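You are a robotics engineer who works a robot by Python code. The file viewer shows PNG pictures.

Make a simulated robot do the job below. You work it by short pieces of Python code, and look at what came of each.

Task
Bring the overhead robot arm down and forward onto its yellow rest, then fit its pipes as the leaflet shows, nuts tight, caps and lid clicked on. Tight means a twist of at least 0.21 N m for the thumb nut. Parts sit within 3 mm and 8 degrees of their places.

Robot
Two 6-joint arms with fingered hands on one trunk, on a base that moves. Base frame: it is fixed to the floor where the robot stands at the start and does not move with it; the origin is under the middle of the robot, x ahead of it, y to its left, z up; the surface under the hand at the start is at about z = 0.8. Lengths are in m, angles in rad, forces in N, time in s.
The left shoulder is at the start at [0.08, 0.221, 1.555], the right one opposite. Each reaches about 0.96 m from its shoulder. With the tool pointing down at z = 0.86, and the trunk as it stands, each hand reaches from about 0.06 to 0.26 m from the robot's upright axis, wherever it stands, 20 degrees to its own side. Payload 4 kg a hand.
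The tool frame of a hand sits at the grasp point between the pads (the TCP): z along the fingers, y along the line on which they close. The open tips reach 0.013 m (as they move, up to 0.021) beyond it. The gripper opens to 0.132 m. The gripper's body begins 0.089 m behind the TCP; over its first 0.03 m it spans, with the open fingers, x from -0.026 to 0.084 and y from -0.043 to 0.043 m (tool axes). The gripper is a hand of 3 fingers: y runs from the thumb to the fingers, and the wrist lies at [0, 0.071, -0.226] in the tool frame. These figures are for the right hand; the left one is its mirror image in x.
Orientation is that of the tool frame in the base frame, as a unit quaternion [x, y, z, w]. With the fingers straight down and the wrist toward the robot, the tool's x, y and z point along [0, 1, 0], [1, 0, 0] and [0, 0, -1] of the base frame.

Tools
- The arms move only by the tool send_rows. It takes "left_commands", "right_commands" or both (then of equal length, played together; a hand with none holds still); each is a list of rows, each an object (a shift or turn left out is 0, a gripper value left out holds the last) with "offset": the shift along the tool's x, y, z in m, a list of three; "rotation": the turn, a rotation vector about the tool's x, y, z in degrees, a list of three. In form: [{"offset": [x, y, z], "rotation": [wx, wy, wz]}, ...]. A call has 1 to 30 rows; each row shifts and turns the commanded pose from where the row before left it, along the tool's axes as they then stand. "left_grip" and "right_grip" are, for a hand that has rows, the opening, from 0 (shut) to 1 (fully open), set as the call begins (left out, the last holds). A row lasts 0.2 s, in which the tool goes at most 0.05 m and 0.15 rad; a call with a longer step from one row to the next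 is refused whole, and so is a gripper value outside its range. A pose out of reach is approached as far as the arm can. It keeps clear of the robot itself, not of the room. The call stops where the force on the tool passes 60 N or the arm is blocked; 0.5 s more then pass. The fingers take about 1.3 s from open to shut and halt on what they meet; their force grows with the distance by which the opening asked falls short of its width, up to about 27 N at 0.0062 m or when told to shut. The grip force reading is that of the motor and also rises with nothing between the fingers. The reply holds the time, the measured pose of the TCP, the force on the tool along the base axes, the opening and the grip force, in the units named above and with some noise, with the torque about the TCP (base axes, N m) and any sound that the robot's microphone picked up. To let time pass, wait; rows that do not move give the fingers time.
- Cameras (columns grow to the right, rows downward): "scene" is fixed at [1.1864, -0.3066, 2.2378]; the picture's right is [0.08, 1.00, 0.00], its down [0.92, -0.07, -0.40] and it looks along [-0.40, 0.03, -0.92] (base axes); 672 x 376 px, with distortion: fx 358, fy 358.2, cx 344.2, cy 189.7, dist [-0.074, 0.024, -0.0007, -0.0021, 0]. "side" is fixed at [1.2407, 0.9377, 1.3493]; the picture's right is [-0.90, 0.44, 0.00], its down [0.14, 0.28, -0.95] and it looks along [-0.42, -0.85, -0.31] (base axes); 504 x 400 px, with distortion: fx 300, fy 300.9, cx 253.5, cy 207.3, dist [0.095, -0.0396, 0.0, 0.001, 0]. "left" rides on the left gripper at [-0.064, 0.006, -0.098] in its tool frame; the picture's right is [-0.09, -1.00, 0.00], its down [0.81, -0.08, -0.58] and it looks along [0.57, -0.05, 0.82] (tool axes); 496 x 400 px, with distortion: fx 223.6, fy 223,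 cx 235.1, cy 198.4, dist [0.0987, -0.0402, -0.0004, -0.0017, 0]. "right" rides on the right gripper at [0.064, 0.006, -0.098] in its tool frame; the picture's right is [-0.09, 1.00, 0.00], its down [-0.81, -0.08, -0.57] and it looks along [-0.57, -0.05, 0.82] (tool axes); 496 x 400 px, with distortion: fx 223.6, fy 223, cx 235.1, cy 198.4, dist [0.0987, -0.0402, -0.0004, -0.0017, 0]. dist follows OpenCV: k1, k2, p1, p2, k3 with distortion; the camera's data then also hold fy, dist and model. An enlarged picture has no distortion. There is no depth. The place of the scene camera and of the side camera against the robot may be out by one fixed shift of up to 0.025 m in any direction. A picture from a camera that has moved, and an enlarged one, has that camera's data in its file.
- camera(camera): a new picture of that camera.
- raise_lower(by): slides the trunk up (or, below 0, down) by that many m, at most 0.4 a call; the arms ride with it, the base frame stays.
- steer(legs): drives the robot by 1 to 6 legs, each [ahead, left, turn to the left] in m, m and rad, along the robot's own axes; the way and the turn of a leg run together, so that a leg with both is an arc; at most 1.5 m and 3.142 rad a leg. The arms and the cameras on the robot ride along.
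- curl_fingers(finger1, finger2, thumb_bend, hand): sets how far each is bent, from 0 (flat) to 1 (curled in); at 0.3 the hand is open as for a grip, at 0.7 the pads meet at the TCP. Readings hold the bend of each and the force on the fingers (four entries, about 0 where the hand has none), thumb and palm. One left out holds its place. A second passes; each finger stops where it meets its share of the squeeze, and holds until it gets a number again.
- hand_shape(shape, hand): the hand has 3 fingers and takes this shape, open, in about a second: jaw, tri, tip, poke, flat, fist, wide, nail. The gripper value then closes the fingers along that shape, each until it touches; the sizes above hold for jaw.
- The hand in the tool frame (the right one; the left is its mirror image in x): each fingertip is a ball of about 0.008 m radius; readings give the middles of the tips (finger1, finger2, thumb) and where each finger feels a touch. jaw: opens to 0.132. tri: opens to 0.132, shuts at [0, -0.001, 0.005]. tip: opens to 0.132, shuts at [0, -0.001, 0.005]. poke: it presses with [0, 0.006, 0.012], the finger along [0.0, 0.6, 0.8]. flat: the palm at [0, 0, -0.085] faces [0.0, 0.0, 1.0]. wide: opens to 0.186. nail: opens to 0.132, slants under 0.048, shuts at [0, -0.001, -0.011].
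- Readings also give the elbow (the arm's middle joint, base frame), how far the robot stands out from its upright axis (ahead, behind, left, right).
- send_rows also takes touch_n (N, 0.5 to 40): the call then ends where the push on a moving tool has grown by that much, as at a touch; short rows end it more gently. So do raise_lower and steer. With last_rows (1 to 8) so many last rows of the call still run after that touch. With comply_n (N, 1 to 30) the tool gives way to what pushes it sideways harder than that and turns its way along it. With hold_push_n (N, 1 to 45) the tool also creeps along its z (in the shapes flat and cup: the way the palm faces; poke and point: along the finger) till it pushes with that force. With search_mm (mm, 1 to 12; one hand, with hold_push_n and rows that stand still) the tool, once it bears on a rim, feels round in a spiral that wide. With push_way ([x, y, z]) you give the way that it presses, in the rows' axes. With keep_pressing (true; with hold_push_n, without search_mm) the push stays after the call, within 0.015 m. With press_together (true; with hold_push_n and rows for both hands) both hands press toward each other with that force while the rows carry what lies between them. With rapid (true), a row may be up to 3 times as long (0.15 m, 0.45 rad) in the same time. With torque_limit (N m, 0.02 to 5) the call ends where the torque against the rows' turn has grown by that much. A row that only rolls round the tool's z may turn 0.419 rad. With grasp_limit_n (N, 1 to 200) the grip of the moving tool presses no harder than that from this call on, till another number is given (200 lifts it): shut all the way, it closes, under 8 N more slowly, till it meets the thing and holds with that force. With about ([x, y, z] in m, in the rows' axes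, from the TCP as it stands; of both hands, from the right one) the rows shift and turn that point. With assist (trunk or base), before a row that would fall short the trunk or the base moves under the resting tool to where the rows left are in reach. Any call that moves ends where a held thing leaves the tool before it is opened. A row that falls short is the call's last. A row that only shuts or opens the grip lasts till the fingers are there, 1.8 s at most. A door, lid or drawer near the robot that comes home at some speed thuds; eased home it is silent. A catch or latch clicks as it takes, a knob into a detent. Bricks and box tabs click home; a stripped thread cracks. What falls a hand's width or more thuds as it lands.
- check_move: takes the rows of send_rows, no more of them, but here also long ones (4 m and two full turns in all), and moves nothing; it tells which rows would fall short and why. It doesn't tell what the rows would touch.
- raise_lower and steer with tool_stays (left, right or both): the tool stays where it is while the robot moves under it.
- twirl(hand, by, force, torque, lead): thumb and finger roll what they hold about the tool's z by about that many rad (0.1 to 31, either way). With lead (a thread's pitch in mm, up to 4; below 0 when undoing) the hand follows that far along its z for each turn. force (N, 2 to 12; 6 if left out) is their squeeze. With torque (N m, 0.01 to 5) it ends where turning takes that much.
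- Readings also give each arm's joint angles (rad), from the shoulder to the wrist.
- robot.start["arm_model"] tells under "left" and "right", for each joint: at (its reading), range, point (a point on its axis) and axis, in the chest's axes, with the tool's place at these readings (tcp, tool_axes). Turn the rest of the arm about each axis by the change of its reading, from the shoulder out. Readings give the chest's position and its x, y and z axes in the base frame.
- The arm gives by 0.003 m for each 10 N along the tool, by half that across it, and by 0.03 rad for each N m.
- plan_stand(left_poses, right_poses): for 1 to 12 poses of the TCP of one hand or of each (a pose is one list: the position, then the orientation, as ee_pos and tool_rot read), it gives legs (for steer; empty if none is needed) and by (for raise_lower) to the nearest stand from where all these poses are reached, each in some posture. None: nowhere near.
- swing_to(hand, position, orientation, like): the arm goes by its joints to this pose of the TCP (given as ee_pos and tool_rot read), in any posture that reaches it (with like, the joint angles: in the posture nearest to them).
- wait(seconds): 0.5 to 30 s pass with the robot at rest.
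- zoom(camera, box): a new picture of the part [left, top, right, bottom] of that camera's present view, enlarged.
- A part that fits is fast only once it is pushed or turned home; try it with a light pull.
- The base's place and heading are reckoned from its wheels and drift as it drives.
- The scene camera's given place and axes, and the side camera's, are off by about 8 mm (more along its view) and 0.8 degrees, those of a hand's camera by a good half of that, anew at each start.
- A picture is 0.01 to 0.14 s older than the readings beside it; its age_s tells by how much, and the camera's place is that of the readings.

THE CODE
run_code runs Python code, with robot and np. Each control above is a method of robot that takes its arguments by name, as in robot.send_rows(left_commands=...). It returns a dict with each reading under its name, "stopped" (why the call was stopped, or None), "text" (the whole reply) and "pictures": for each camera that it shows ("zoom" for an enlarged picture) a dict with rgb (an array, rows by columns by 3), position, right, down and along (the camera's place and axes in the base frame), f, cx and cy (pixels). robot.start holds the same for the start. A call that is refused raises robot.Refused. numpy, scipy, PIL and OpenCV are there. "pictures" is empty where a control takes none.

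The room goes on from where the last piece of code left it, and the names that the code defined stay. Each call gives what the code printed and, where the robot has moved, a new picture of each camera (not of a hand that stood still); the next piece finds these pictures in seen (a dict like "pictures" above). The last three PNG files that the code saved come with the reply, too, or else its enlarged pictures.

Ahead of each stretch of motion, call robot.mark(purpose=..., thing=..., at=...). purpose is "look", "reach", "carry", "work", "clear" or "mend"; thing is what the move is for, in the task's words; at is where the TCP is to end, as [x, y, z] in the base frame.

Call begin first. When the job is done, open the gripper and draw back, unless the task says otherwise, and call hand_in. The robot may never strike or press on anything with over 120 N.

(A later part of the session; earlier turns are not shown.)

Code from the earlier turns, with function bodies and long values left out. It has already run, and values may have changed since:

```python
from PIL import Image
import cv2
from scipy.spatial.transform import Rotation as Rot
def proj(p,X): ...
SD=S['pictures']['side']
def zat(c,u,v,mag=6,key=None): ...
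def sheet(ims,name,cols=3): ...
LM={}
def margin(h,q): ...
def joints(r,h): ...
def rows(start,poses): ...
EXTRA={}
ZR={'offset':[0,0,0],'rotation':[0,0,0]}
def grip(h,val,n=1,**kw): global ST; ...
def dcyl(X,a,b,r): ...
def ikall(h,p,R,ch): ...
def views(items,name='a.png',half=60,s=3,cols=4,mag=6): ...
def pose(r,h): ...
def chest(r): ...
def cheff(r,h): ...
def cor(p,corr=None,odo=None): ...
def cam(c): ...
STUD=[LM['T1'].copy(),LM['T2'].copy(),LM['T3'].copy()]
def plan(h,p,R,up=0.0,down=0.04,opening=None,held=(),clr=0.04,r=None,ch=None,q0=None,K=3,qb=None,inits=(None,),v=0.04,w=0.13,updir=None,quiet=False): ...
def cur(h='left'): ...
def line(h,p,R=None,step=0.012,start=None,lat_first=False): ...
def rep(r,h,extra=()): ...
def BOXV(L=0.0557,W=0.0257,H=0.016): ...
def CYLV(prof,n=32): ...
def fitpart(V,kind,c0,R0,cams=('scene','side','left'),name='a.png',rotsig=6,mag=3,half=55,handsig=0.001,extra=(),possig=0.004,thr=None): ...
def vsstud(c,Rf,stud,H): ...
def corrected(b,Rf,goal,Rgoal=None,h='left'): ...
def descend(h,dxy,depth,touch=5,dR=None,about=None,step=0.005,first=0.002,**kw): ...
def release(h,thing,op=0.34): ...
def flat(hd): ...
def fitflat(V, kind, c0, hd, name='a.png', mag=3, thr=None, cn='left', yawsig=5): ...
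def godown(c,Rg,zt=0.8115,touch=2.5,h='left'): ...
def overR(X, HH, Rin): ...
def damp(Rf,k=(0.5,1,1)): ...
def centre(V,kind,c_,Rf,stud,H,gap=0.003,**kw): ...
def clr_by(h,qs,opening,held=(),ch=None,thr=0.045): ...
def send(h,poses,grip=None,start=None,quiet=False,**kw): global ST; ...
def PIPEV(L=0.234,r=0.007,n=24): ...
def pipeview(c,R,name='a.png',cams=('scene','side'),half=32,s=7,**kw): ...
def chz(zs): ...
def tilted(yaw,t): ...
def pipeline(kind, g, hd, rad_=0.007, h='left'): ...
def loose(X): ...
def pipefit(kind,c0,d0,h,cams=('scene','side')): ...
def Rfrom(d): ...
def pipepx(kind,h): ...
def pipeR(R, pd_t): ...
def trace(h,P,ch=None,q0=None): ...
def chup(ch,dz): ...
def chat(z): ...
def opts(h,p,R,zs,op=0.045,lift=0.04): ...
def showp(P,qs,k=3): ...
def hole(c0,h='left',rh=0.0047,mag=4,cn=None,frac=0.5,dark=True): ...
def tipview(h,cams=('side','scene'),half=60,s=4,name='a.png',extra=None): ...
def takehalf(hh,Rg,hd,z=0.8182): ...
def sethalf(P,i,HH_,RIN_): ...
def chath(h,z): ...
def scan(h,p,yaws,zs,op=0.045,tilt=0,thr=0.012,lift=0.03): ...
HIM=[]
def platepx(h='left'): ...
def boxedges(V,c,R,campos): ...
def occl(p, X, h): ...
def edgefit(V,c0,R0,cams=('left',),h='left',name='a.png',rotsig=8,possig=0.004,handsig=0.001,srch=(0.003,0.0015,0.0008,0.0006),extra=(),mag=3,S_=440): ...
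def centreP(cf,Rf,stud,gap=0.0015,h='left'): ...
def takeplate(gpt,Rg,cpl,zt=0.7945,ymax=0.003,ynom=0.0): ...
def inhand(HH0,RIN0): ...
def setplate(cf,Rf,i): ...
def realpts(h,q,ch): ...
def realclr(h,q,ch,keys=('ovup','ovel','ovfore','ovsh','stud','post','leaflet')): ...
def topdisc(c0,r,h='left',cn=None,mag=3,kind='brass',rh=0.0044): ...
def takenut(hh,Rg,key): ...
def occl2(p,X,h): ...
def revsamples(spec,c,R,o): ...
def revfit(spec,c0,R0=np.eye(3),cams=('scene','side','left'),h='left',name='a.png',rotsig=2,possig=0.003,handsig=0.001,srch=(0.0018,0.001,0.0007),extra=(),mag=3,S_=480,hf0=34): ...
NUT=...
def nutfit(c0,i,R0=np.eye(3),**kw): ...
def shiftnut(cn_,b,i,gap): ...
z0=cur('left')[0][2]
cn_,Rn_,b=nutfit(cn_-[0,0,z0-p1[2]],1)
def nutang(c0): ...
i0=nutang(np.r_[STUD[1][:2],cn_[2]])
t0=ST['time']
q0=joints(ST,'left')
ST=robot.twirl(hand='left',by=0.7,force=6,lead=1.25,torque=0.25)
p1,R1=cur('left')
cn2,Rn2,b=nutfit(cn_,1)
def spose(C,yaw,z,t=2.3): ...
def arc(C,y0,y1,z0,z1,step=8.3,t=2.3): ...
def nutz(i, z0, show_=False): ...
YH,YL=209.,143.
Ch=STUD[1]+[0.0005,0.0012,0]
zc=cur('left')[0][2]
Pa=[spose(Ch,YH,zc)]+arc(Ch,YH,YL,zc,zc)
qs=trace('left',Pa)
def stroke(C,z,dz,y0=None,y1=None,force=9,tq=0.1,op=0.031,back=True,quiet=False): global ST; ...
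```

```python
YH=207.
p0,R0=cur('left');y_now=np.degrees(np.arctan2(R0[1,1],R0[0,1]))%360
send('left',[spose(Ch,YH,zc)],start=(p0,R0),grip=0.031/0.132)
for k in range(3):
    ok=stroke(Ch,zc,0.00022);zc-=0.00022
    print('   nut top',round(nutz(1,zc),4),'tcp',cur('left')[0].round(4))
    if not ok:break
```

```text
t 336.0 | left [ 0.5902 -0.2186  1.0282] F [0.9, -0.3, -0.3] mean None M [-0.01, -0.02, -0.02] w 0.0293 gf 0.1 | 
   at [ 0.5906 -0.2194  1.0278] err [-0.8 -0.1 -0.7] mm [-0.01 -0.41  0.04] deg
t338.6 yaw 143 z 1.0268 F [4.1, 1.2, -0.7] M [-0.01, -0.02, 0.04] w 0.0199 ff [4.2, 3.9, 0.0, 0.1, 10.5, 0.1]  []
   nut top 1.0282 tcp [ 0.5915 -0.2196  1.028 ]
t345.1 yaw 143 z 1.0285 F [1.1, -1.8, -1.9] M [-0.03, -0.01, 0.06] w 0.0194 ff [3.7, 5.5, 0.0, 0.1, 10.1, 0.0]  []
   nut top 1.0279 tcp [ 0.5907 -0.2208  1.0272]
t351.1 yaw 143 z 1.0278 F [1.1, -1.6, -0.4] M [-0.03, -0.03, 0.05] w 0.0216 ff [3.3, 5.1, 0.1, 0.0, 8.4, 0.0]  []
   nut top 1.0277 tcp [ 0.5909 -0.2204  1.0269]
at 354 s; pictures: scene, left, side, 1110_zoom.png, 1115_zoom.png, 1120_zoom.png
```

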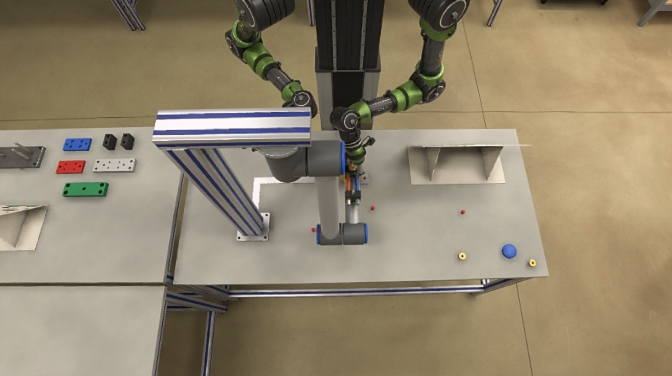

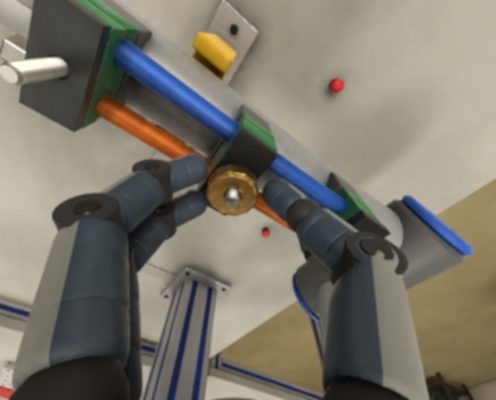

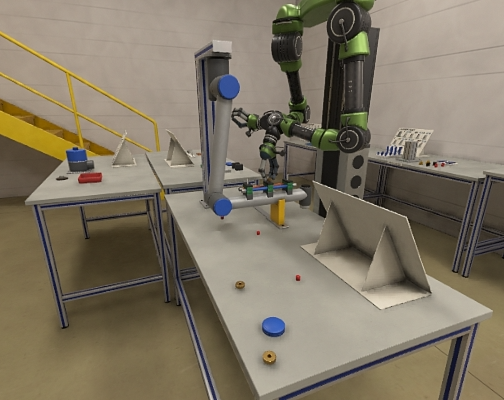

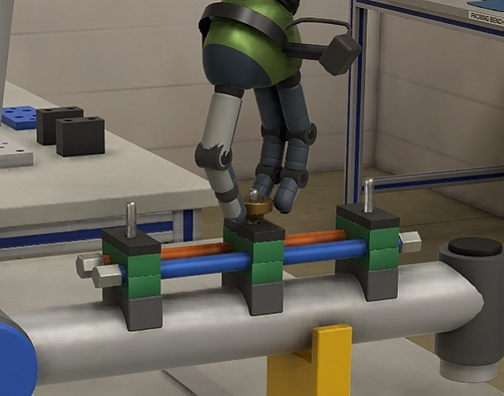

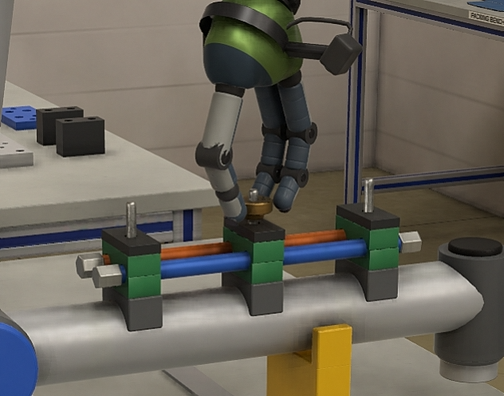

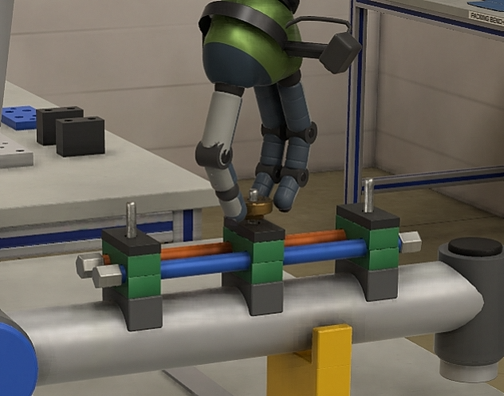

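```python
def stroke(C,z,dz,y0=None,y1=None,force=9,tq=0.12,op=0.031,back=True):
    global ST
    y0=YH if y0 is None else y0;y1=YL if y1 is None else y1;s0=spose(C,y0,z)
    ST=robot.send_rows(left_commands=[dict(ZR)]+rows(s0,arc(C,y0,y1,z,z-dz)),left_grip=0.0,grasp_limit_n=force,torque_limit=tq)
    p,R=pose(ST,'left');yw=np.degrees(np.arctan2(R[1,1],R[0,1]))%360;st=ST['stopped']
    print(f"t{ST['time']} yaw {yw:.0f} z {p[2]:.4f} F {ST['left_contact_force']} M {ST['left_moment']} w {ST['left_width']} ff {ST['left_finger forces'][:5]}",st or '',[l for l in ST['text'].split('\n') if 'sound' in l or 'heard' in l] or '')
    if st or not back:return False
    ST=robot.send_rows(left_commands=[dict(ZR)]+rows(spose(C,y1,z-dz),arc(C,y1,y0,z-dz,z-dz)),left_grip=op/0.132)
    if ST['stopped']:print(ST['stopped'])
    return not ST['stopped']
for k in range(16):
    ok=stroke(Ch,zc,0.0002);zc-=0.0002
    if not ok:break
print('nut top',round(nutz(1,zc),4),'tcp',cur('left')[0].round(4),zc)
views([('side',np.r_[STUD[1][:2],1.014])],half=40,s=10)
```

```text
t356.6 yaw 143 z 1.0278 F [4.1, -0.1, 0.0] M [0.0, -0.06, 0.04] w 0.0196 ff [3.6, 4.8, 0.0, 0.0, 11.4]  
t363.1 yaw 143 z 1.0273 F [2.5, -2.5, -0.6] M [-0.02, -0.01, 0.03] w 0.0231 ff [2.9, 3.9, 0.0, 0.1, 8.2]  
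t369.2 yaw 143 z 1.0285 F [1.5, -1.7, 0.1] M [-0.03, 0.0, 0.06] w 0.0242 ff [3.6, 3.4, 0.0, 0.0, 8.0]  
t374.6 yaw 143 z 1.0287 F [3.1, 0.0, -0.4] M [0.02, 0.0, 0.06] w 0.023 ff [3.5, 3.8, 0.0, 0.0, 9.0]  
t380.6 yaw 143 z 1.0289 F [3.1, -0.8, -0.5] M [0.02, -0.01, 0.02] w 0.0206 ff [2.8, 4.1, 0.1, 0.1, 9.7]  
t386.2 yaw 143 z 1.0276 F [3.7, -1.5, -0.4] M [0.0, -0.02, 0.03] w 0.0207 ff [3.4, 4.8, 0.1, 0.1, 9.7]  
t392.4 yaw 143 z 1.0273 F [1.8, -1.4, -0.7] M [-0.01, -0.02, 0.04] w 0.023 ff [3.3, 4.2, 0.1, 0.0, 9.2]  
t398.1 yaw 143 z 1.0275 F [0.6, -3.3, 0.6] M [-0.04, -0.01, 0.03] w 0.0213 ff [3.9, 5.6, 0.0, 0.0, 10.1]  
t404.1 yaw 143 z 1.0275 F [1.4, -2.3, 0.7] M [0.01, -0.01, 0.0] w 0.0219 ff [3.7, 5.2, 0.1, 0.0, 8.8]  
t409.8 yaw 143 z 1.0275 F [0.5, -0.5, 1.0] M [-0.04, 0.03, 0.0] w 0.0236 ff [1.9, 3.1, 0.0, 0.0, 6.4]  
t415.8 yaw 143 z 1.0268 F [1.3, -2.4, -0.2] M [-0.02, 0.0, 0.06] w 0.021 ff [2.9, 5.3, 0.0, 0.0, 8.8]  
t421.8 yaw 143 z 1.0276 F [-0.4, -3.2, -0.4] M [-0.04, -0.01, 0.0] w 0.0226 ff [3.3, 5.4, 0.1, 0.0, 8.9]  
t427.7 yaw 143 z 1.0279 F [0.5, -2.1, 0.9] M [-0.01, 0.03, 0.04] w 0.0213 ff [2.8, 4.5, 0.0, 0.1, 9.2]  
t433.7 yaw 143 z 1.0277 F [-1.1, -3.3, -0.4] M [-0.04, 0.0, 0.01] w 0.0212 ff [3.2, 6.7, 0.0, 0.1, 8.8]  
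t439.7 yaw 143 z 1.0294 F [-0.1, -3.5, 0.2] M [0.01, -0.01, 0.04] w 0.0227 ff [3.3, 4.6, 0.1, 0.0, 8.4]  
t445.7 yaw 143 z 1.0280 F [-1.0, -2.1, 1.3] M [0.02, 0.01, 0.06] w 0.0213 ff [2.7, 6.0, 0.0, 0.1, 8.2]  
nut top 1.0242 tcp [ 0.5917 -0.2188  1.0293] 1.024670879408647
at 449 s; pictures: scene, side, a.png
```

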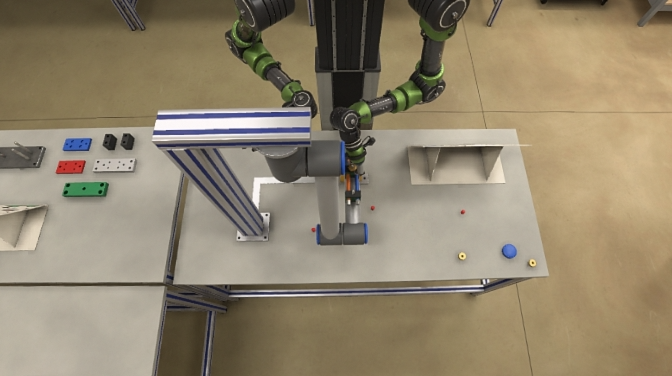

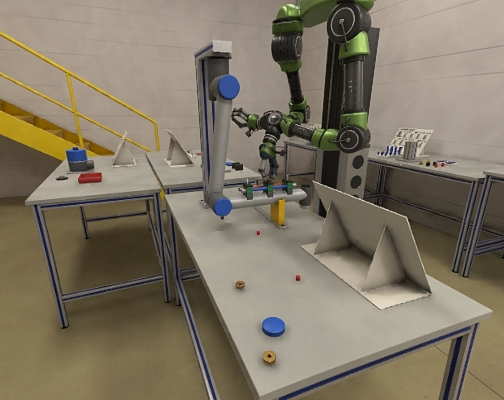

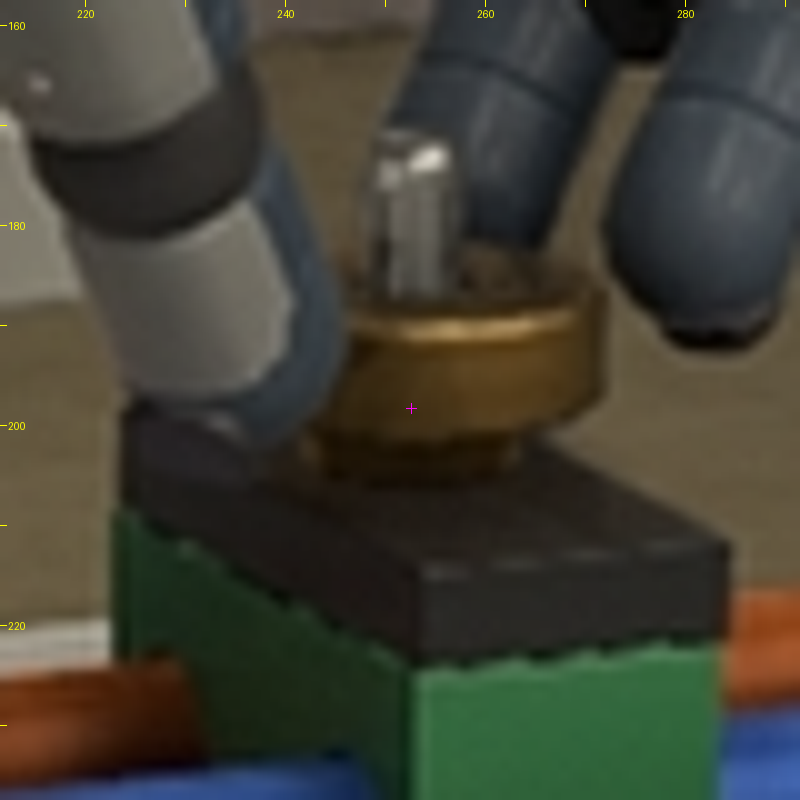

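```python
zc=1.0242
p0,R0=cur('left');send('left',line('left',*spose(Ch,YH,zc),step=0.003,start=(p0,R0)),start=(p0,R0))
def stroke(C,z,dz,y0=None,y1=None,force=9,tq=0.12,op=0.031,back=True):
    global ST
    y0=YH if y0 is None else y0;y1=YL if y1 is None else y1;s0=spose(C,y0,z);pc,Rc=cur('left');err=s0[0]-pc;dR=s0[1]@Rc.T
    ST=robot.send_rows(left_commands=[dict(ZR)]+rows(s0,arc(C,y0,y1,z,z-dz)),left_grip=0.0,grasp_limit_n=force,torque_limit=tq)
    p,R=pose(ST,'left');yw=np.degrees(np.arctan2(R[1,1],R[0,1]))%360;st=ST['stopped']
    print(f"t{ST['time']} err {(err*1000).round(1)} yaw {yw:.0f} z {p[2]:.4f} F {ST['left_contact_force']} M {ST['left_moment']} w {ST['left_width']} ff {ST['left_finger forces'][:5]}",st or '',[l for l in ST['text'].split('\n') if 'sound' in l or 'heard' in l] or '')
    if st or not back:return False
    A=arc(C,y1,y0,z-dz,z-dz);n=len(A);rv=Rot.from_matrix(dR).as_rotvec()
    A=[(p_+0.6*err*(k+1)/n,Rot.from_rotvec(0.5*rv*(k+1)/n).as_matrix()@R_) for k,(p_,R_) in enumerate(A)]
    ST=robot.send_rows(left_commands=[dict(ZR)]+rows(spose(C,y1,z-dz),A),left_grip=op/0.132)
    if ST['stopped']:print(ST['stopped'])
    return not ST['stopped']
for k in range(8):
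    dz=0.0002 if zc>1.0236 else 0
    ok=stroke(Ch,zc,dz,force=12,tq=0.12);zc-=dz
    print('   nut top',round(nutz(1,zc),4))
    if not ok:break
views([('side',np.r_[STUD[1][:2],1.014]),('scene',np.r_[STUD[1][:2],1.01])],half=50,s=7)
```

```text
t 449.5 | left [ 0.5918 -0.2192  1.023 ] F [-0.9, 0.8, -0.7] mean None M [-0.05, -0.03, 0.03] w 0.0304 gf 0.1 | 
   at [ 0.5925 -0.2188  1.0246] err [1.1 0.5 0.4] mm [-0.06  0.2   0.01] deg
t452.2 err [-1.1 -0.5 -0.4] yaw 143 z 1.0224 F [-0.8, -4.5, 1.0] M [0.02, 0.01, 0.03] w 0.0221 ff [4.4, 7.6, 0.0, 0.0, 11.2]  
   nut top 1.0239
t457.8 err [-0.2  0.4  1.1] yaw 143 z 1.0232 F [-1.3, -2.3, -0.8] M [-0.01, 0.02, 0.07] w 0.0234 ff [4.8, 6.1, 0.1, 0.0, 10.0]  
   nut top 1.0239
t463.7 err [-0.7 -0.9  0.9] yaw 143 z 1.0229 F [2.0, -2.5, 0.2] M [0.05, 0.02, 0.06] w 0.0218 ff [3.7, 5.6, 0.0, 0.0, 11.3]  
   nut top 1.0235
t469.7 err [-0.1  0.3 -1.6] yaw 143 z 1.0236 F [-0.1, -3.2, 0.2] M [-0.06, 0.02, 0.07] w 0.0222 ff [4.4, 7.2, 0.0, 0.0, 11.5]  
   nut top 1.0233
t476.1 err [-0.4 -0.3  0.5] yaw 144 z 1.0227 F [1.9, -1.6, 0.7] M [0.0, -0.02, 0.07] w 0.0235 ff [4.3, 8.2, 0.1, 0.0, 11.2] stopped in row 9 (left hand): the torque grew by the amount asked; the commanded pose is now the measured one 
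   nut top 1.0233
at 476 s; pictures: scene, left, side, a.png
```

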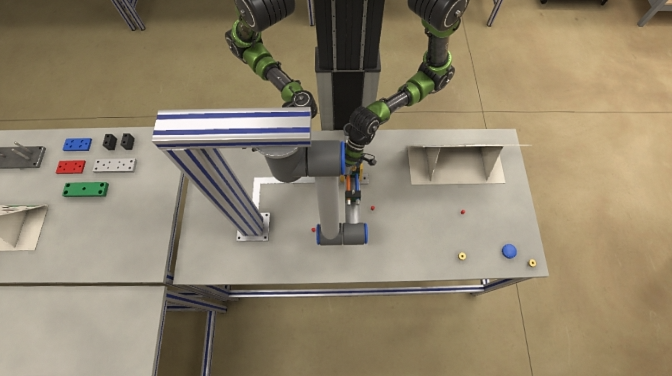

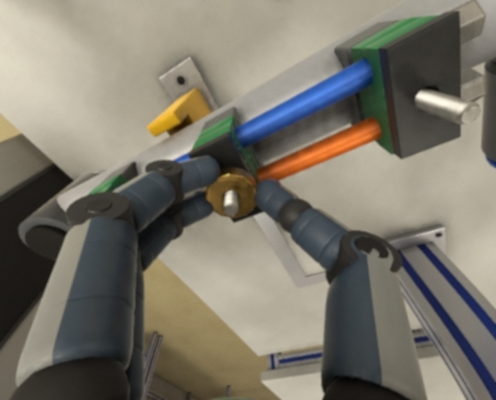

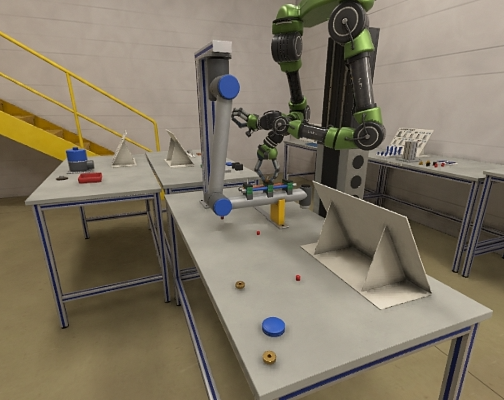

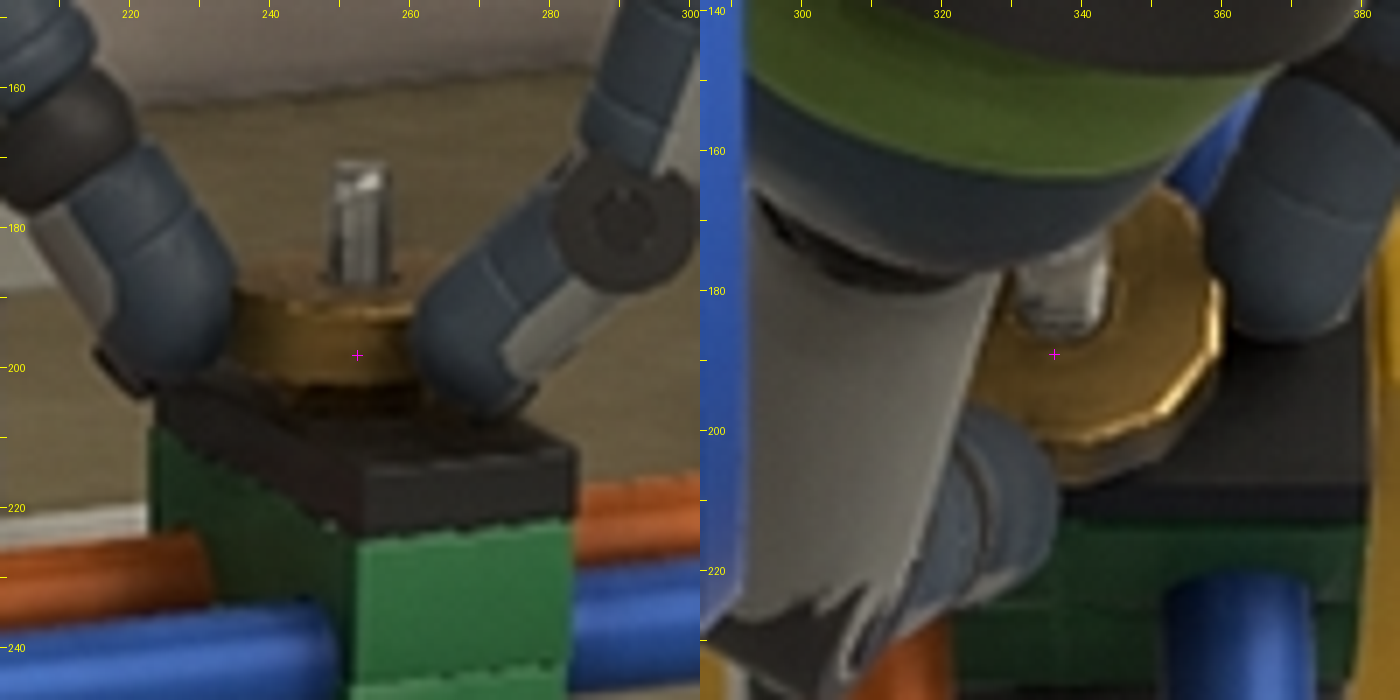

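```python
def yawnow():
    p,R=cur('left');return np.degrees(np.arctan2(R[1,1],R[0,1]))%360
def reopen(C,z,y0,op=0.031):
    global ST
    s=cur('left');A=arc(C,yawnow(),y0,z,z);ST=robot.send_rows(left_commands=[dict(ZR)]+rows(s,A),left_grip=op/0.132);rep(ST,'left')
def tighten(C,z,y0,y1,tq=0.28,force=24,step=2.0,close=True):
    global ST
    s0=spose(C,y0,z);A=arc(C,y0,y1,z,z,step=step)
    if close:ST=robot.send_rows(left_commands=[dict(ZR)]*2,left_grip=0.0,grasp_limit_n=force);rep(ST,'left',('finger forces','fingertips','touch'))
    ST=robot.send_rows(left_commands=rows(s0,A)[:30],torque_limit=tq);rep(ST,'left',('finger forces','fingertips'));print('yaw',round(yawnow(),1))
zc=1.0238
reopen(Ch,zc,200)
i0=nutang(np.r_[STUD[1][:2],1.0233])
tighten(Ch,zc,200,146)
sheet([i0,nutang(np.r_[STUD[1][:2],1.0233])],'b.png')
views([('side',np.r_[STUD[1][:2],1.014]),('scene',np.r_[STUD[1][:2],1.01])],half=50,s=7)
```

```text
t 478.8 | left [ 0.5927 -0.2218  1.0239] F [-1.2, 0.2, 0.5] mean None M [0.02, 0.0, 0.03] w 0.0308 gf 0.1 | 
t 480.1 | left [ 0.5923 -0.2207  1.0216] F [1.1, -0.7, 0.9] mean [0.17, -0.54, 0.12] M [-0.06, 0.02, -0.07] w 0.0236 gf 24.2 ('finger forces', [11.0, 10.9, 0.0, 0.0, 22.0, 0.1]) ('fingertips', [[-0.0113, 0.0174, 0.0038], [0.0117, 0.0168, 0.0043], [-0.0004, -0.0186, 0.0032]]) ('touch', [[-0.0094, 0.0135, 0.0033], [0.0082, 0.0133, 0.0047], [-0.0015, -0.0134, 0.0036]]) | 
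t 489.1 | left [ 0.5887 -0.2226  1.0238] F [-1.3, -5.0, -0.1] mean None M [0.0, 0.01, 0.23] w 0.0222 gf 24.0 ('finger forces', [12.6, 18.9, 0.0, 0.2, 22.6, 0.1]) ('fingertips', [[-0.0113, 0.0174, 0.0038], [0.0122, 0.0138, 0.0052], [-0.0004, -0.0186, 0.0032]]) | stopped in row 27 (left hand): the torque grew by the amount asked; the commanded pose is now the measured one
yaw 146.9
at 489 s; pictures: scene, left, side, b.png, a.png
```

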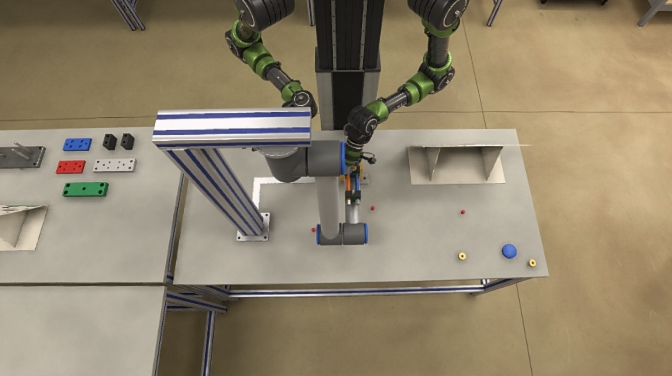

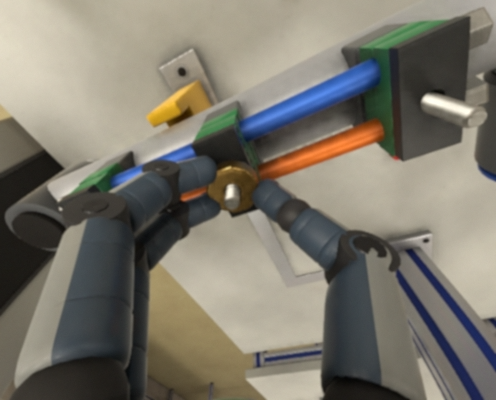

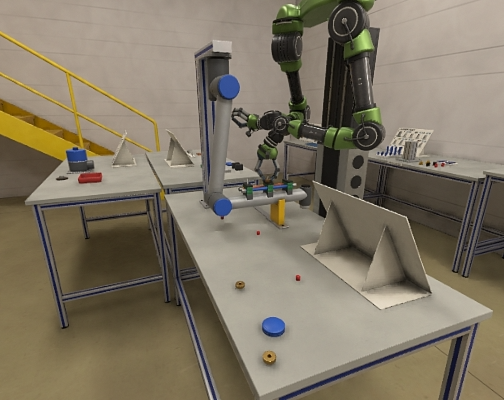

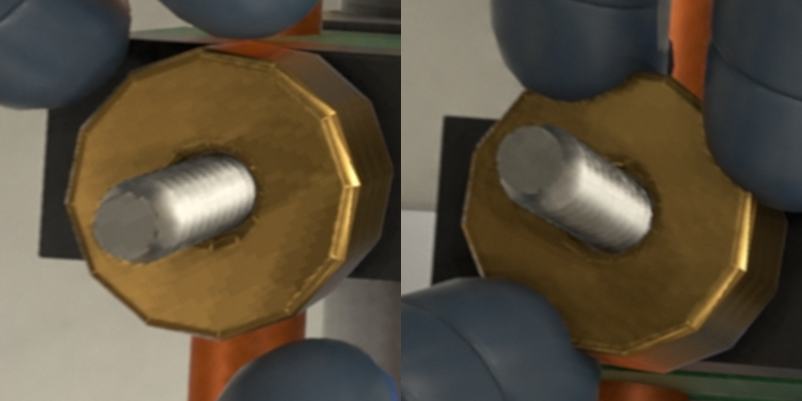

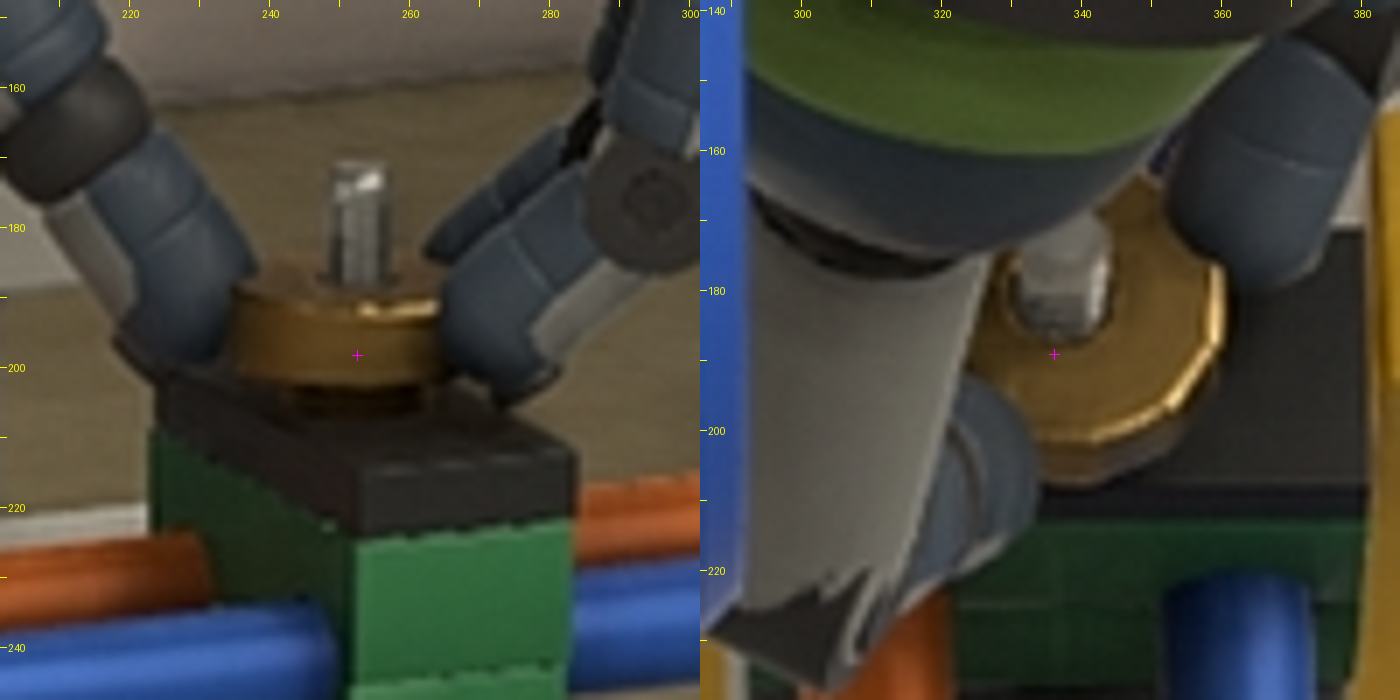

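```python
def tighten(C,z,y0,y1,tq=0.30,force=27,step=2.0):
    global ST
    s0=spose(C,y0,z);A=arc(C,y0,y1,z,z,step=step)
    ST=robot.send_rows(left_commands=[dict(ZR)]*2+rows(s0,A)[:28],left_grip=0.0,grasp_limit_n=force,torque_limit=tq);rep(ST,'left',('finger forces','fingertips'));print('yaw',round(yawnow(),1))
def nutphase(i,z=1.0233):
    # turn of the twelve-sided rim (mod 30) from the hand camera
    c0=np.r_[STUD[i][:2],z];c1_,_=revfit(NUT[:2],c0+[0.0005,0.0012,0],cams=('left',),name='c.png',rotsig=0.3,possig=0.001)
    p=cor(zat('left',*proj(cor(cam('left')),c1_)[0],4));I=cv2.GaussianBlur(np.log(p['rgb'].astype(np.float32)+12),(0,0),1.0)
    an=np.radians(np.arange(0,360,1.));rr=np.arange(0.0115,0.0152,0.00005)
    X=c1_+np.stack(np.broadcast_arrays(rr[None]*np.cos(an)[:,None],rr[None]*np.sin(an)[:,None],-0.0003),-1);uv=proj(p,X.reshape(-1,3)).reshape(len(an),len(rr),2).astype(np.float32)
    v=cv2.remap(I,uv[...,0],uv[...,1],cv2.INTER_CUBIC);g=np.linalg.norm(v[:,4:]-v[:,:-4],axis=2);r_=rr[2:-2];vis=~occl(p,X[:,40],'left');best=(0,0)
    g=g/(g.max(1,keepdims=True)+0.05)
    for ph in np.arange(0,30,0.5):
        d=np.radians((np.degrees(an)-ph)%30-15)
        for a_ in np.arange(0.0127,0.0142,0.0001):
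            for dx in(-3e-4,0,3e-4):
                for dy in(-3e-4,0,3e-4):
                    j=np.clip(np.round((a_/np.cos(d)+dx*np.cos(an)+dy*np.sin(an)-r_[0])/0.00005).astype(int),0,len(r_)-1);s=g[np.arange(360),j][vis].sum()
                    if s>best[0]:best=(s,ph,a_)
    return best[1]
reopen(Ch,zc,195)
i0=nutang(np.r_[STUD[1][:2],1.0233]);ph0=nutphase(1)
tighten(Ch,zc,195,145)
ph1=nutphase(1);print(ph0,ph1)
sheet([i0,nutang(np.r_[STUD[1][:2],1.0233])],'b.png')
```

```text
t 492.6 | left [ 0.5904 -0.2194  1.0237] F [-1.5, -1.3, 0.3] mean None M [0.0, 0.03, 0.02] w 0.0298 gf 0.1 | 
rev fit shift [-0.4  0.4  0.4] rot [-0.  0.] hand off [0. 0. 0.] n [85]
t 498.4 | left [ 0.5928 -0.2155  1.0223] F [4.3, 4.2, 0.6] mean None M [0.03, 0.04, 0.26] w 0.0201 gf 26.5 ('finger forces', [7.1, 19.5, 0.0, 0.1, 27.2, 0.0]) ('fingertips', [[-0.0118, 0.0084, 0.003], [0.0116, 0.0203, 0.0041], [0.0001, -0.0175, 0.0033]]) | stopped in row 16 (left hand): the torque grew by the amount asked; the commanded pose is now the measured one
yaw 169.5
rev fit shift [ 0.3 -0.5  1.1] rot [-0.1  0. ] hand off [0. 0. 0.] n [61]
10.0 5.5
at 498 s; pictures: scene, left, side, c.png, b.png
```

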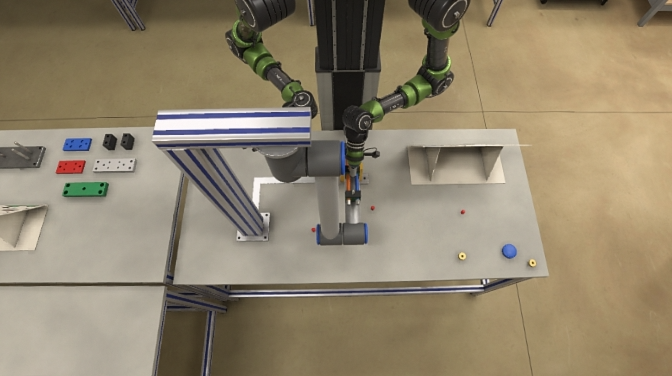

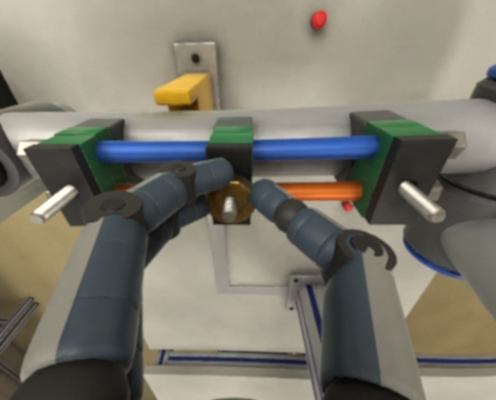

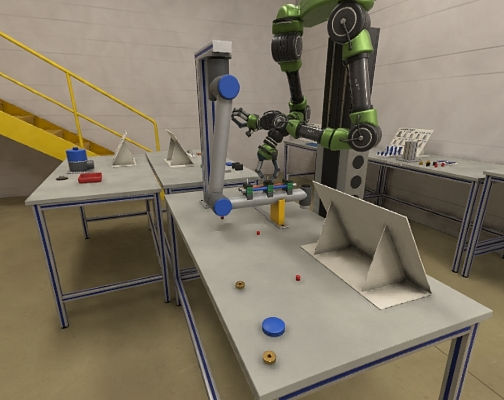

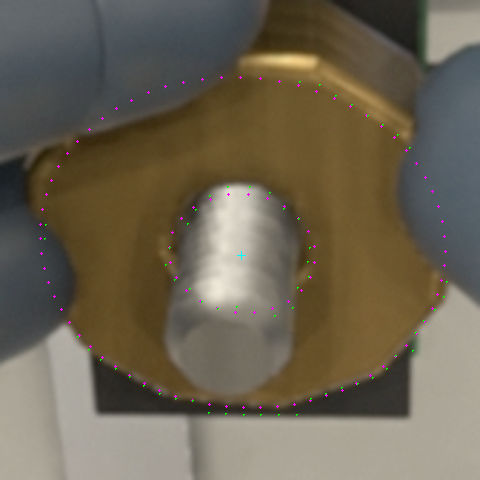

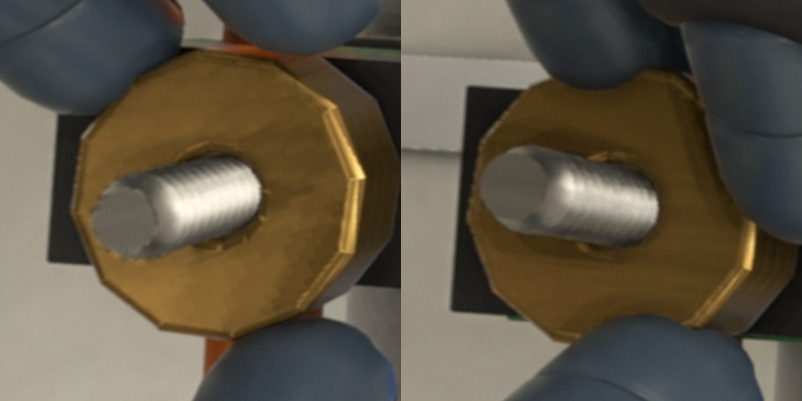

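```python
robot.mark(purpose='clear',thing='thumb nut',at=(cur('left')[0]+[0,0,0.03]).round(3).tolist())
grip('left',0.042/0.132,n=2)
print('phase after release',nutphase(1),'top',nutz(1,1.0235))
chN=cheff(ST,'left');zN=ST['chest position'][2];chR=cheff(ST,'right');print(zN,LM['nut2'],LM['nut3'])
EXTRA['nuts']=lambda X:np.min([dcyl(X,np.r_[STUD[i][:2],1.009],np.r_[STUD[i][:2],1.023],0.014) for i in NUTS],0)
NUTS=[1]
scan('left',np.r_[LM['nut2'][:2],0.815],(190,200,210,220,235),(1.585,1.56,1.54,1.52),op=0.042,tilt=2)
scan('left',np.r_[LM['nut3'][:2],0.815],range(200,260,10),(1.38,1.35,1.32,1.3,1.28,1.26),op=0.042,tilt=2)
views([('side',np.r_[STUD[1][:2],1.014]),('scene',np.r_[STUD[1][:2],1.01])],half=50,s=7)
```

```text
t 500.6 | left [ 0.5919 -0.2161  1.0218] F [-0.6, -0.5, 0.8] mean [0.68, 0.82, 0.51] M [0.0, 0.03, 0.0] w 0.0425 gf 0.0 ('finger forces', [0.1, 0.1, 0.0, 0.0, 0.0, 0.0]) ('fingertips', [[-0.0126, 0.0287, 0.0047], [0.0117, 0.0287, 0.0051], [0.0002, -0.0301, 0.0033]]) | 
rev fit shift [-0.1 -0.2  1.4] rot [-0.1 -0. ] hand off [0. 0. 0.] n [92]
phase after release 5.0 top 1.0231000000000001
1.583 [0.9155 0.1978 0.8154] [0.9688 0.4809 0.8154]
left 190 z1.56 m0.33/2 j7 2.7 83mm palm-loose | z1.54 m0.26/5 j7 2.7 83mm palm-loose | z1.52 m0.22/5 j7 2.8 63mm elbow-leaflet
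left 210 z1.56 m0.25/5 j7 -2.8 83mm palm-loose | z1.54 m0.19/5 j7 -2.8 83mm palm-loose | z1.52 m0.15/5 j7 -2.8 63mm elbow-leaflet
left 220 z1.56 m0.30/2 j7 -2.4 83mm palm-loose | z1.54 m0.48/2 j7 -2.5 83mm palm-loose | z1.52 m0.46/5 j7 -2.5 66mm elbow-leaflet
left 235 z1.56 m0.18/2 j7 -1.9 83mm palm-loose | z1.54 m0.42/2 j7 -2.1 83mm palm-loose | z1.52 m0.57/2 j7 -2.2 75mm elbow-leaflet
left 200 z1.26 m0.20/2 j7 2.6 43mm upper-leaflet
left 210 z1.28 m0.11/2 j7 2.9 63mm elbow-leaflet | z1.26 m0.12/5 j7 2.9 37mm upper-leaflet
left 230 z1.28 m0.11/2 j7 -2.9 68mm upper-leaflet | z1.26 m0.10/5 j7 -2.9 40mm upper-leaflet
left 240 z1.26 m0.21/2 j7 -2.7 47mm upper-leaflet
left 250 z1.26 m0.05/2 j7 -2.4 66mm upper-leaflet
at 501 s; pictures: scene, left, side, c.png, a.png
```

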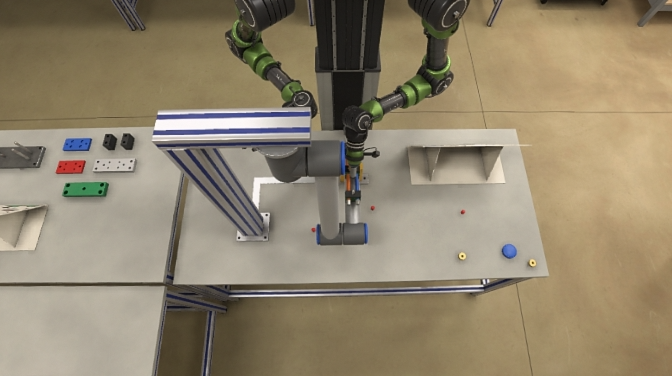

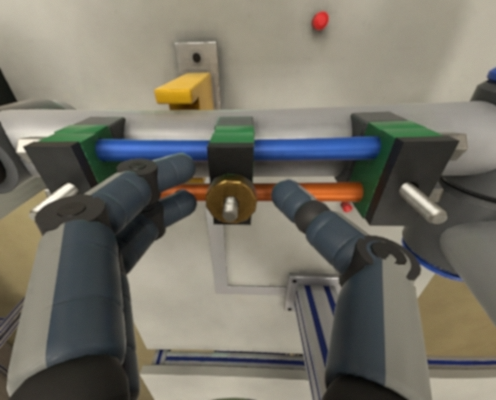

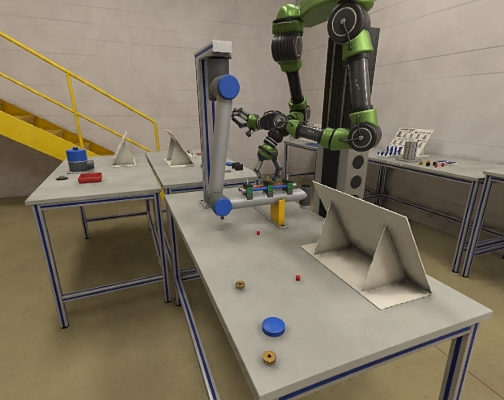

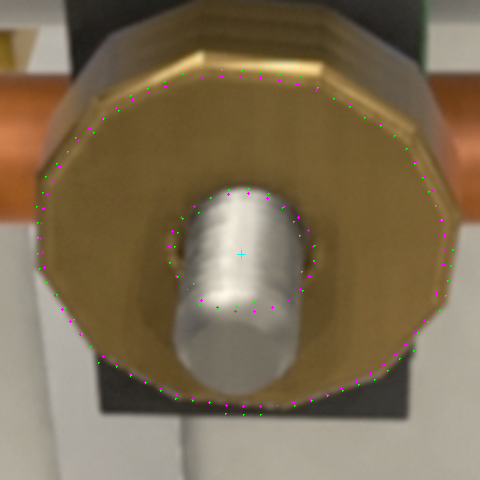

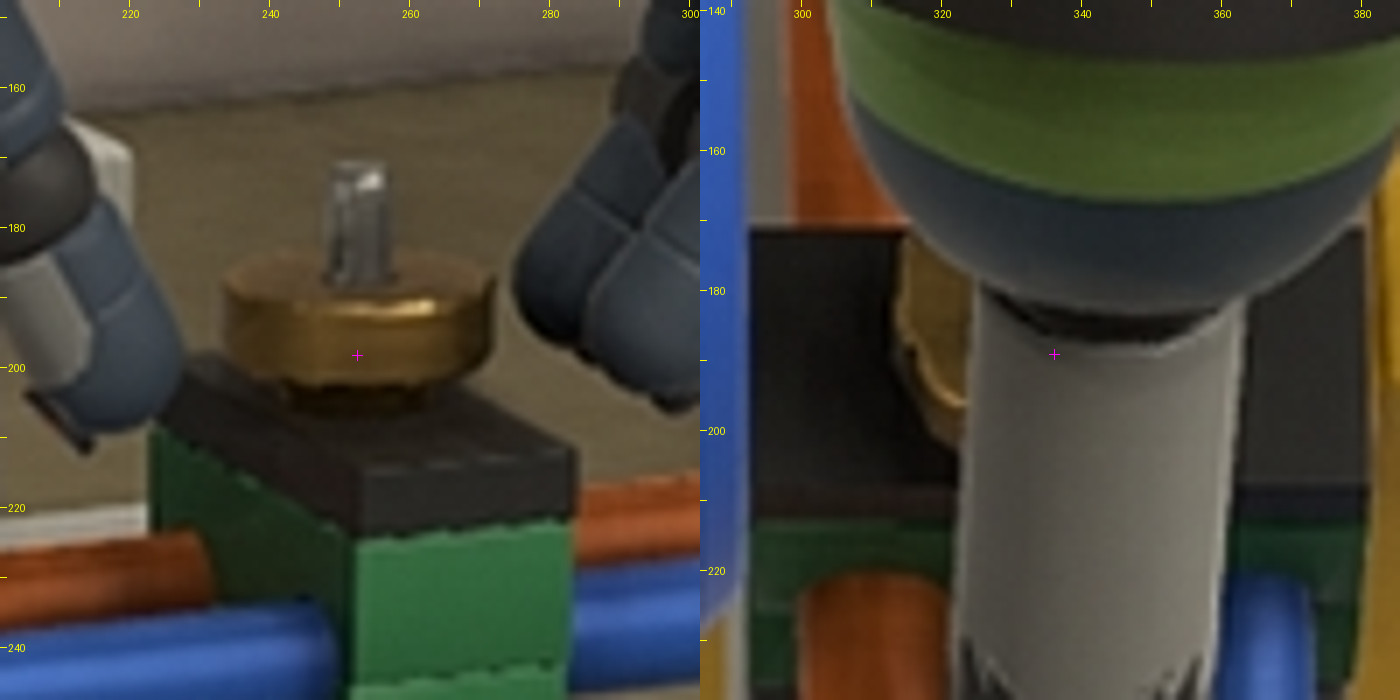

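```python
gn=np.r_[LM['nut2'][:2],0.8155];Rn=tilted(222,2.0);dzT=1.54-zN
P,qs=plan('left',gn+[0,0,0.02-dzT],Rn,up=0.025,down=0.0,opening=0.042,clr=0.04,qb=np.array([0.4,0.4,0.8,-0.3,-0.6,-2.4]),v=0.045,w=0.12,K=3)
cl=clr_by('left',qs,0.042);print(cl);showp(P,qs,2)
if all(v[0]>0.03 or v[1]<2 for k,v in cl.items()):
    robot.mark(purpose='reach',thing='thumb nut',at=gn.round(3).tolist())
    send('left',P)
    ST=robot.raise_lower(by=round(dzT,3));rep(ST,'left')
    cN,_=revfit(NUT[:4],LM['nut2'],cams=('left',),rotsig=0.3,possig=0.002,srch=(0.003,0.0018,0.001));print(cN-LM['nut2'],cur('left')[0])
    HIM.clear();hh=hole(LM['nut2'],rh=0.0047);print(hh-LM['nut2'])
```

```text
rows 15 len 0.582 free (0.016, 0, 'finger', 'nuts') all (0.016, 0, 'finger', 'nuts') margin [0.9  0.71 0.24 2.38 0.57 0.37] |j6|min 0.67 qend [ 0.38  0.38  0.87 -0.41 -0.67 -2.49] zmax 1.067
{'stud': (0.019, 0, 'finger'), 'stack': (0.027, 0, 'finger'), 'pipes': (0.04, 0, 'finger'), 'nuts': (0.016, 0, 'finger')}
   [ 0.592 -0.216  1.046] [-0.97 -0.36  2.2  -0.48 -1.4  -2.32] tilt 2 yaw 170
   [ 0.612 -0.137  1.067] [-0.71 -0.43  2.32 -0.43 -1.44 -2.5 ] tilt 6 yaw 177
   [ 0.656 -0.067  1.049] [-0.41 -0.4   2.25 -0.43 -1.38 -2.61] tilt 9 yaw -173
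   [ 0.714 -0.017  1.006] [-0.2  -0.29  2.03 -0.45 -1.26 -2.63] tilt 10 yaw -164
   [0.771 0.038 0.967] [ 0.   -0.15  1.79 -0.44 -1.14 -2.63] tilt 9 yaw -156
   [0.827 0.096 0.932] [ 0.17  0.02  1.52 -0.4  -1.   -2.62] tilt 6 yaw -148
   [0.883 0.155 0.897] [ 0.3   0.22  1.17 -0.4  -0.82 -2.55] tilt 3 yaw -142
   [0.915 0.198 0.878] [ 0.38  0.38  0.87 -0.41 -0.67 -2.49] tilt 2 yaw -138
   [0.915 0.198 0.878] [ 0.38  0.38  0.87 -0.41 -0.67 -2.49] tilt 2 yaw -138
t 504.9 | left [0.9188 0.1902 0.8798] F [-1.2, 0.1, -0.6] mean None M [0.01, 0.04, 0.0] w 0.0421 gf 0.2 | 
   at [0.9199 0.1921 0.8796] err [ 4.4 -5.6  1.1] mm [-0.3  -0.   -0.83] deg
t 506.2 | left [0.9191 0.1915 0.8388] F [0.1, 0.6, -0.2] mean None M [0.04, 0.01, 0.01] w 0.0421 gf 0.0 | 
rev fit shift [-0.3 -0.4  0.5] rot [-0.1 -0. ] hand off [0. 0. 0.] n [148]
[-0.0003 -0.0004  0.0005] [0.9201 0.1899 0.8377]
[-0.0004 -0.0004  0.    ]
at 506 s; pictures: scene, right, left, side, a.png
```

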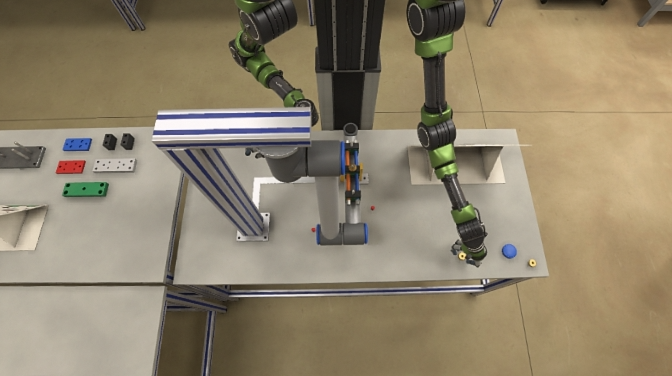

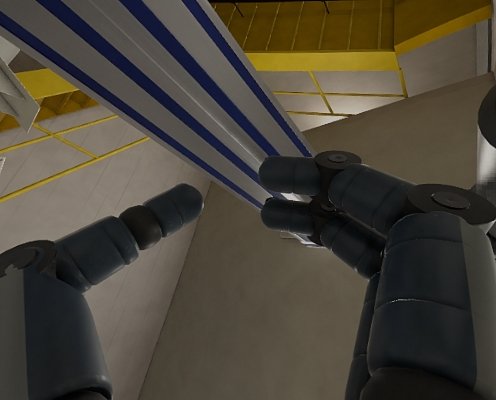

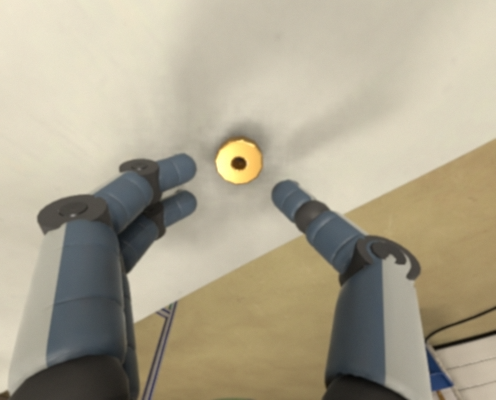

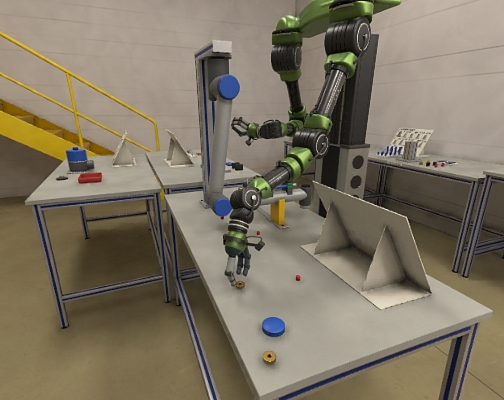

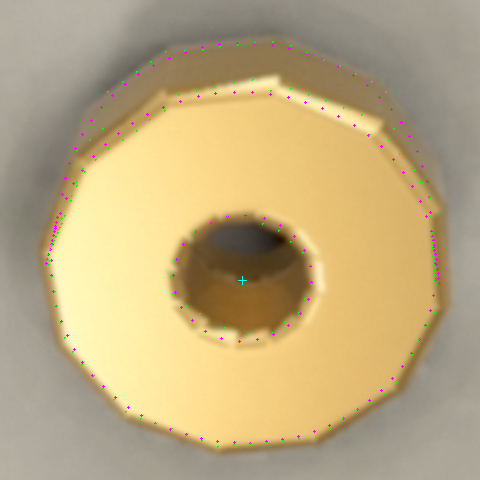

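```python
HHN=takenut(hh,Rn,'nut2')
if HHN is not None:
    p1,R1=cur('left');cN,RN=revfit(NUT,p1+R1@HHN,rotsig=1,srch=(0.002,0.001,0.0007));print('in tool',R1.T@(cN-p1))
    HHN=R1.T@(cN-p1)
    for i in(0,2):
        ch=chath('left',1.584);print(i,[(yw,round(float(min([margin('left',q).min() for q in ikall('left',spose(STUD[i],yw,1.025)[0],tilted(yw,2.3),ch) if q[4]<0] or [-1])),2)) for yw in range(105,240,5)])
```

```text
t 508.5 | left [0.9135 0.1989 0.8151] F [0.3, -0.6, 0.9] mean None M [-0.02, 0.0, 0.03] w 0.0433 gf 0.1 | stopped in row 9 (left hand): the force on the tool changed by as much as was asked; the commanded pose now lies on the row's line, as far along as the tool got
   at [0.9144 0.1981 0.8149] err [-0.7  0.8  3.9] mm [ 0.28  0.02 -0.2 ] deg
hole in tool [-0.0006  0.0007 -0.0005]
t 510.4 | left [0.9132 0.1988 0.8152] F [0.5, 0.4, -0.4] mean [0.15, -0.07, 0.38] M [-0.02, -0.06, -0.01] w 0.0205 gf 7.3 ('finger forces', [3.0, 3.5, 0.0, 0.0, 6.5, 0.0]) ('fingertips', [[-0.0124, 0.0171, 0.0058], [0.0111, 0.019, 0.0063], [0.0006, -0.0194, 0.004]]) | 
[[-0.0072, 0.0124, 0.0048], [0.008, 0.014, 0.0045], [0.0006, -0.0133, 0.0034]]
hole in tool [-0.0003  0.0009 -0.0004]
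fit shift [ 1.6 -0.2  0.4] rot [ 0.5 -1.2  0. ] hand off [-1.3 -0.   0.3] npts [188, 178, 1028]
in tool [ 0.0008 -0.0002 -0.0008] [-0.0103  0.054  -0.9985]
rev fit shift [ 1.5 -0.2  0.5] rot [0.1 0.4] hand off [-1.5  0.3 -0.1] n [127, 94, 120]
in tool [ 0.0008 -0.0001 -0.0009]
0 [(105, 0.03), (110, -1.0), (115, -1.0), (120, 0.09), (125, 0.22), (130, 0.3), (135, 0.3), (140, 0.31), (145, 0.31), (150, 0.32), (155, 0.33), (160, 0.33), (165, 0.34), (170, 0.35), (175, 0.36), (180, 0.36), (185, 0.3), (190, 0.24), (195, 0.19), (200, 0.13), (205, 0.08), (210, 0.03), (215, -1.0), (220, -1.0), (225, -1.0), (230, -1.0), (235, -1.0)]
2 [(105, 0.59), (110, 0.51), (115, 0.42), (120, 0.32), (125, 0.21), (130, 0.11), (135, -0.0), (140, -1.0), (145, -1.0), (150, 0.05), (155, 0.16), (160, 0.27), (165, 0.37), (170, 0.47), (175, 0.56), (180, 0.59), (185, 0.6), (190, 0.57), (195, 0.52), (200, 0.47), (205, 0.42), (210, 0.36), (215, 0.31), (220, 0.26), (225, 0.21), (230, 0.16), (235, 0.11)]
at 510 s; pictures: scene, left, side, b.png, a.png
```

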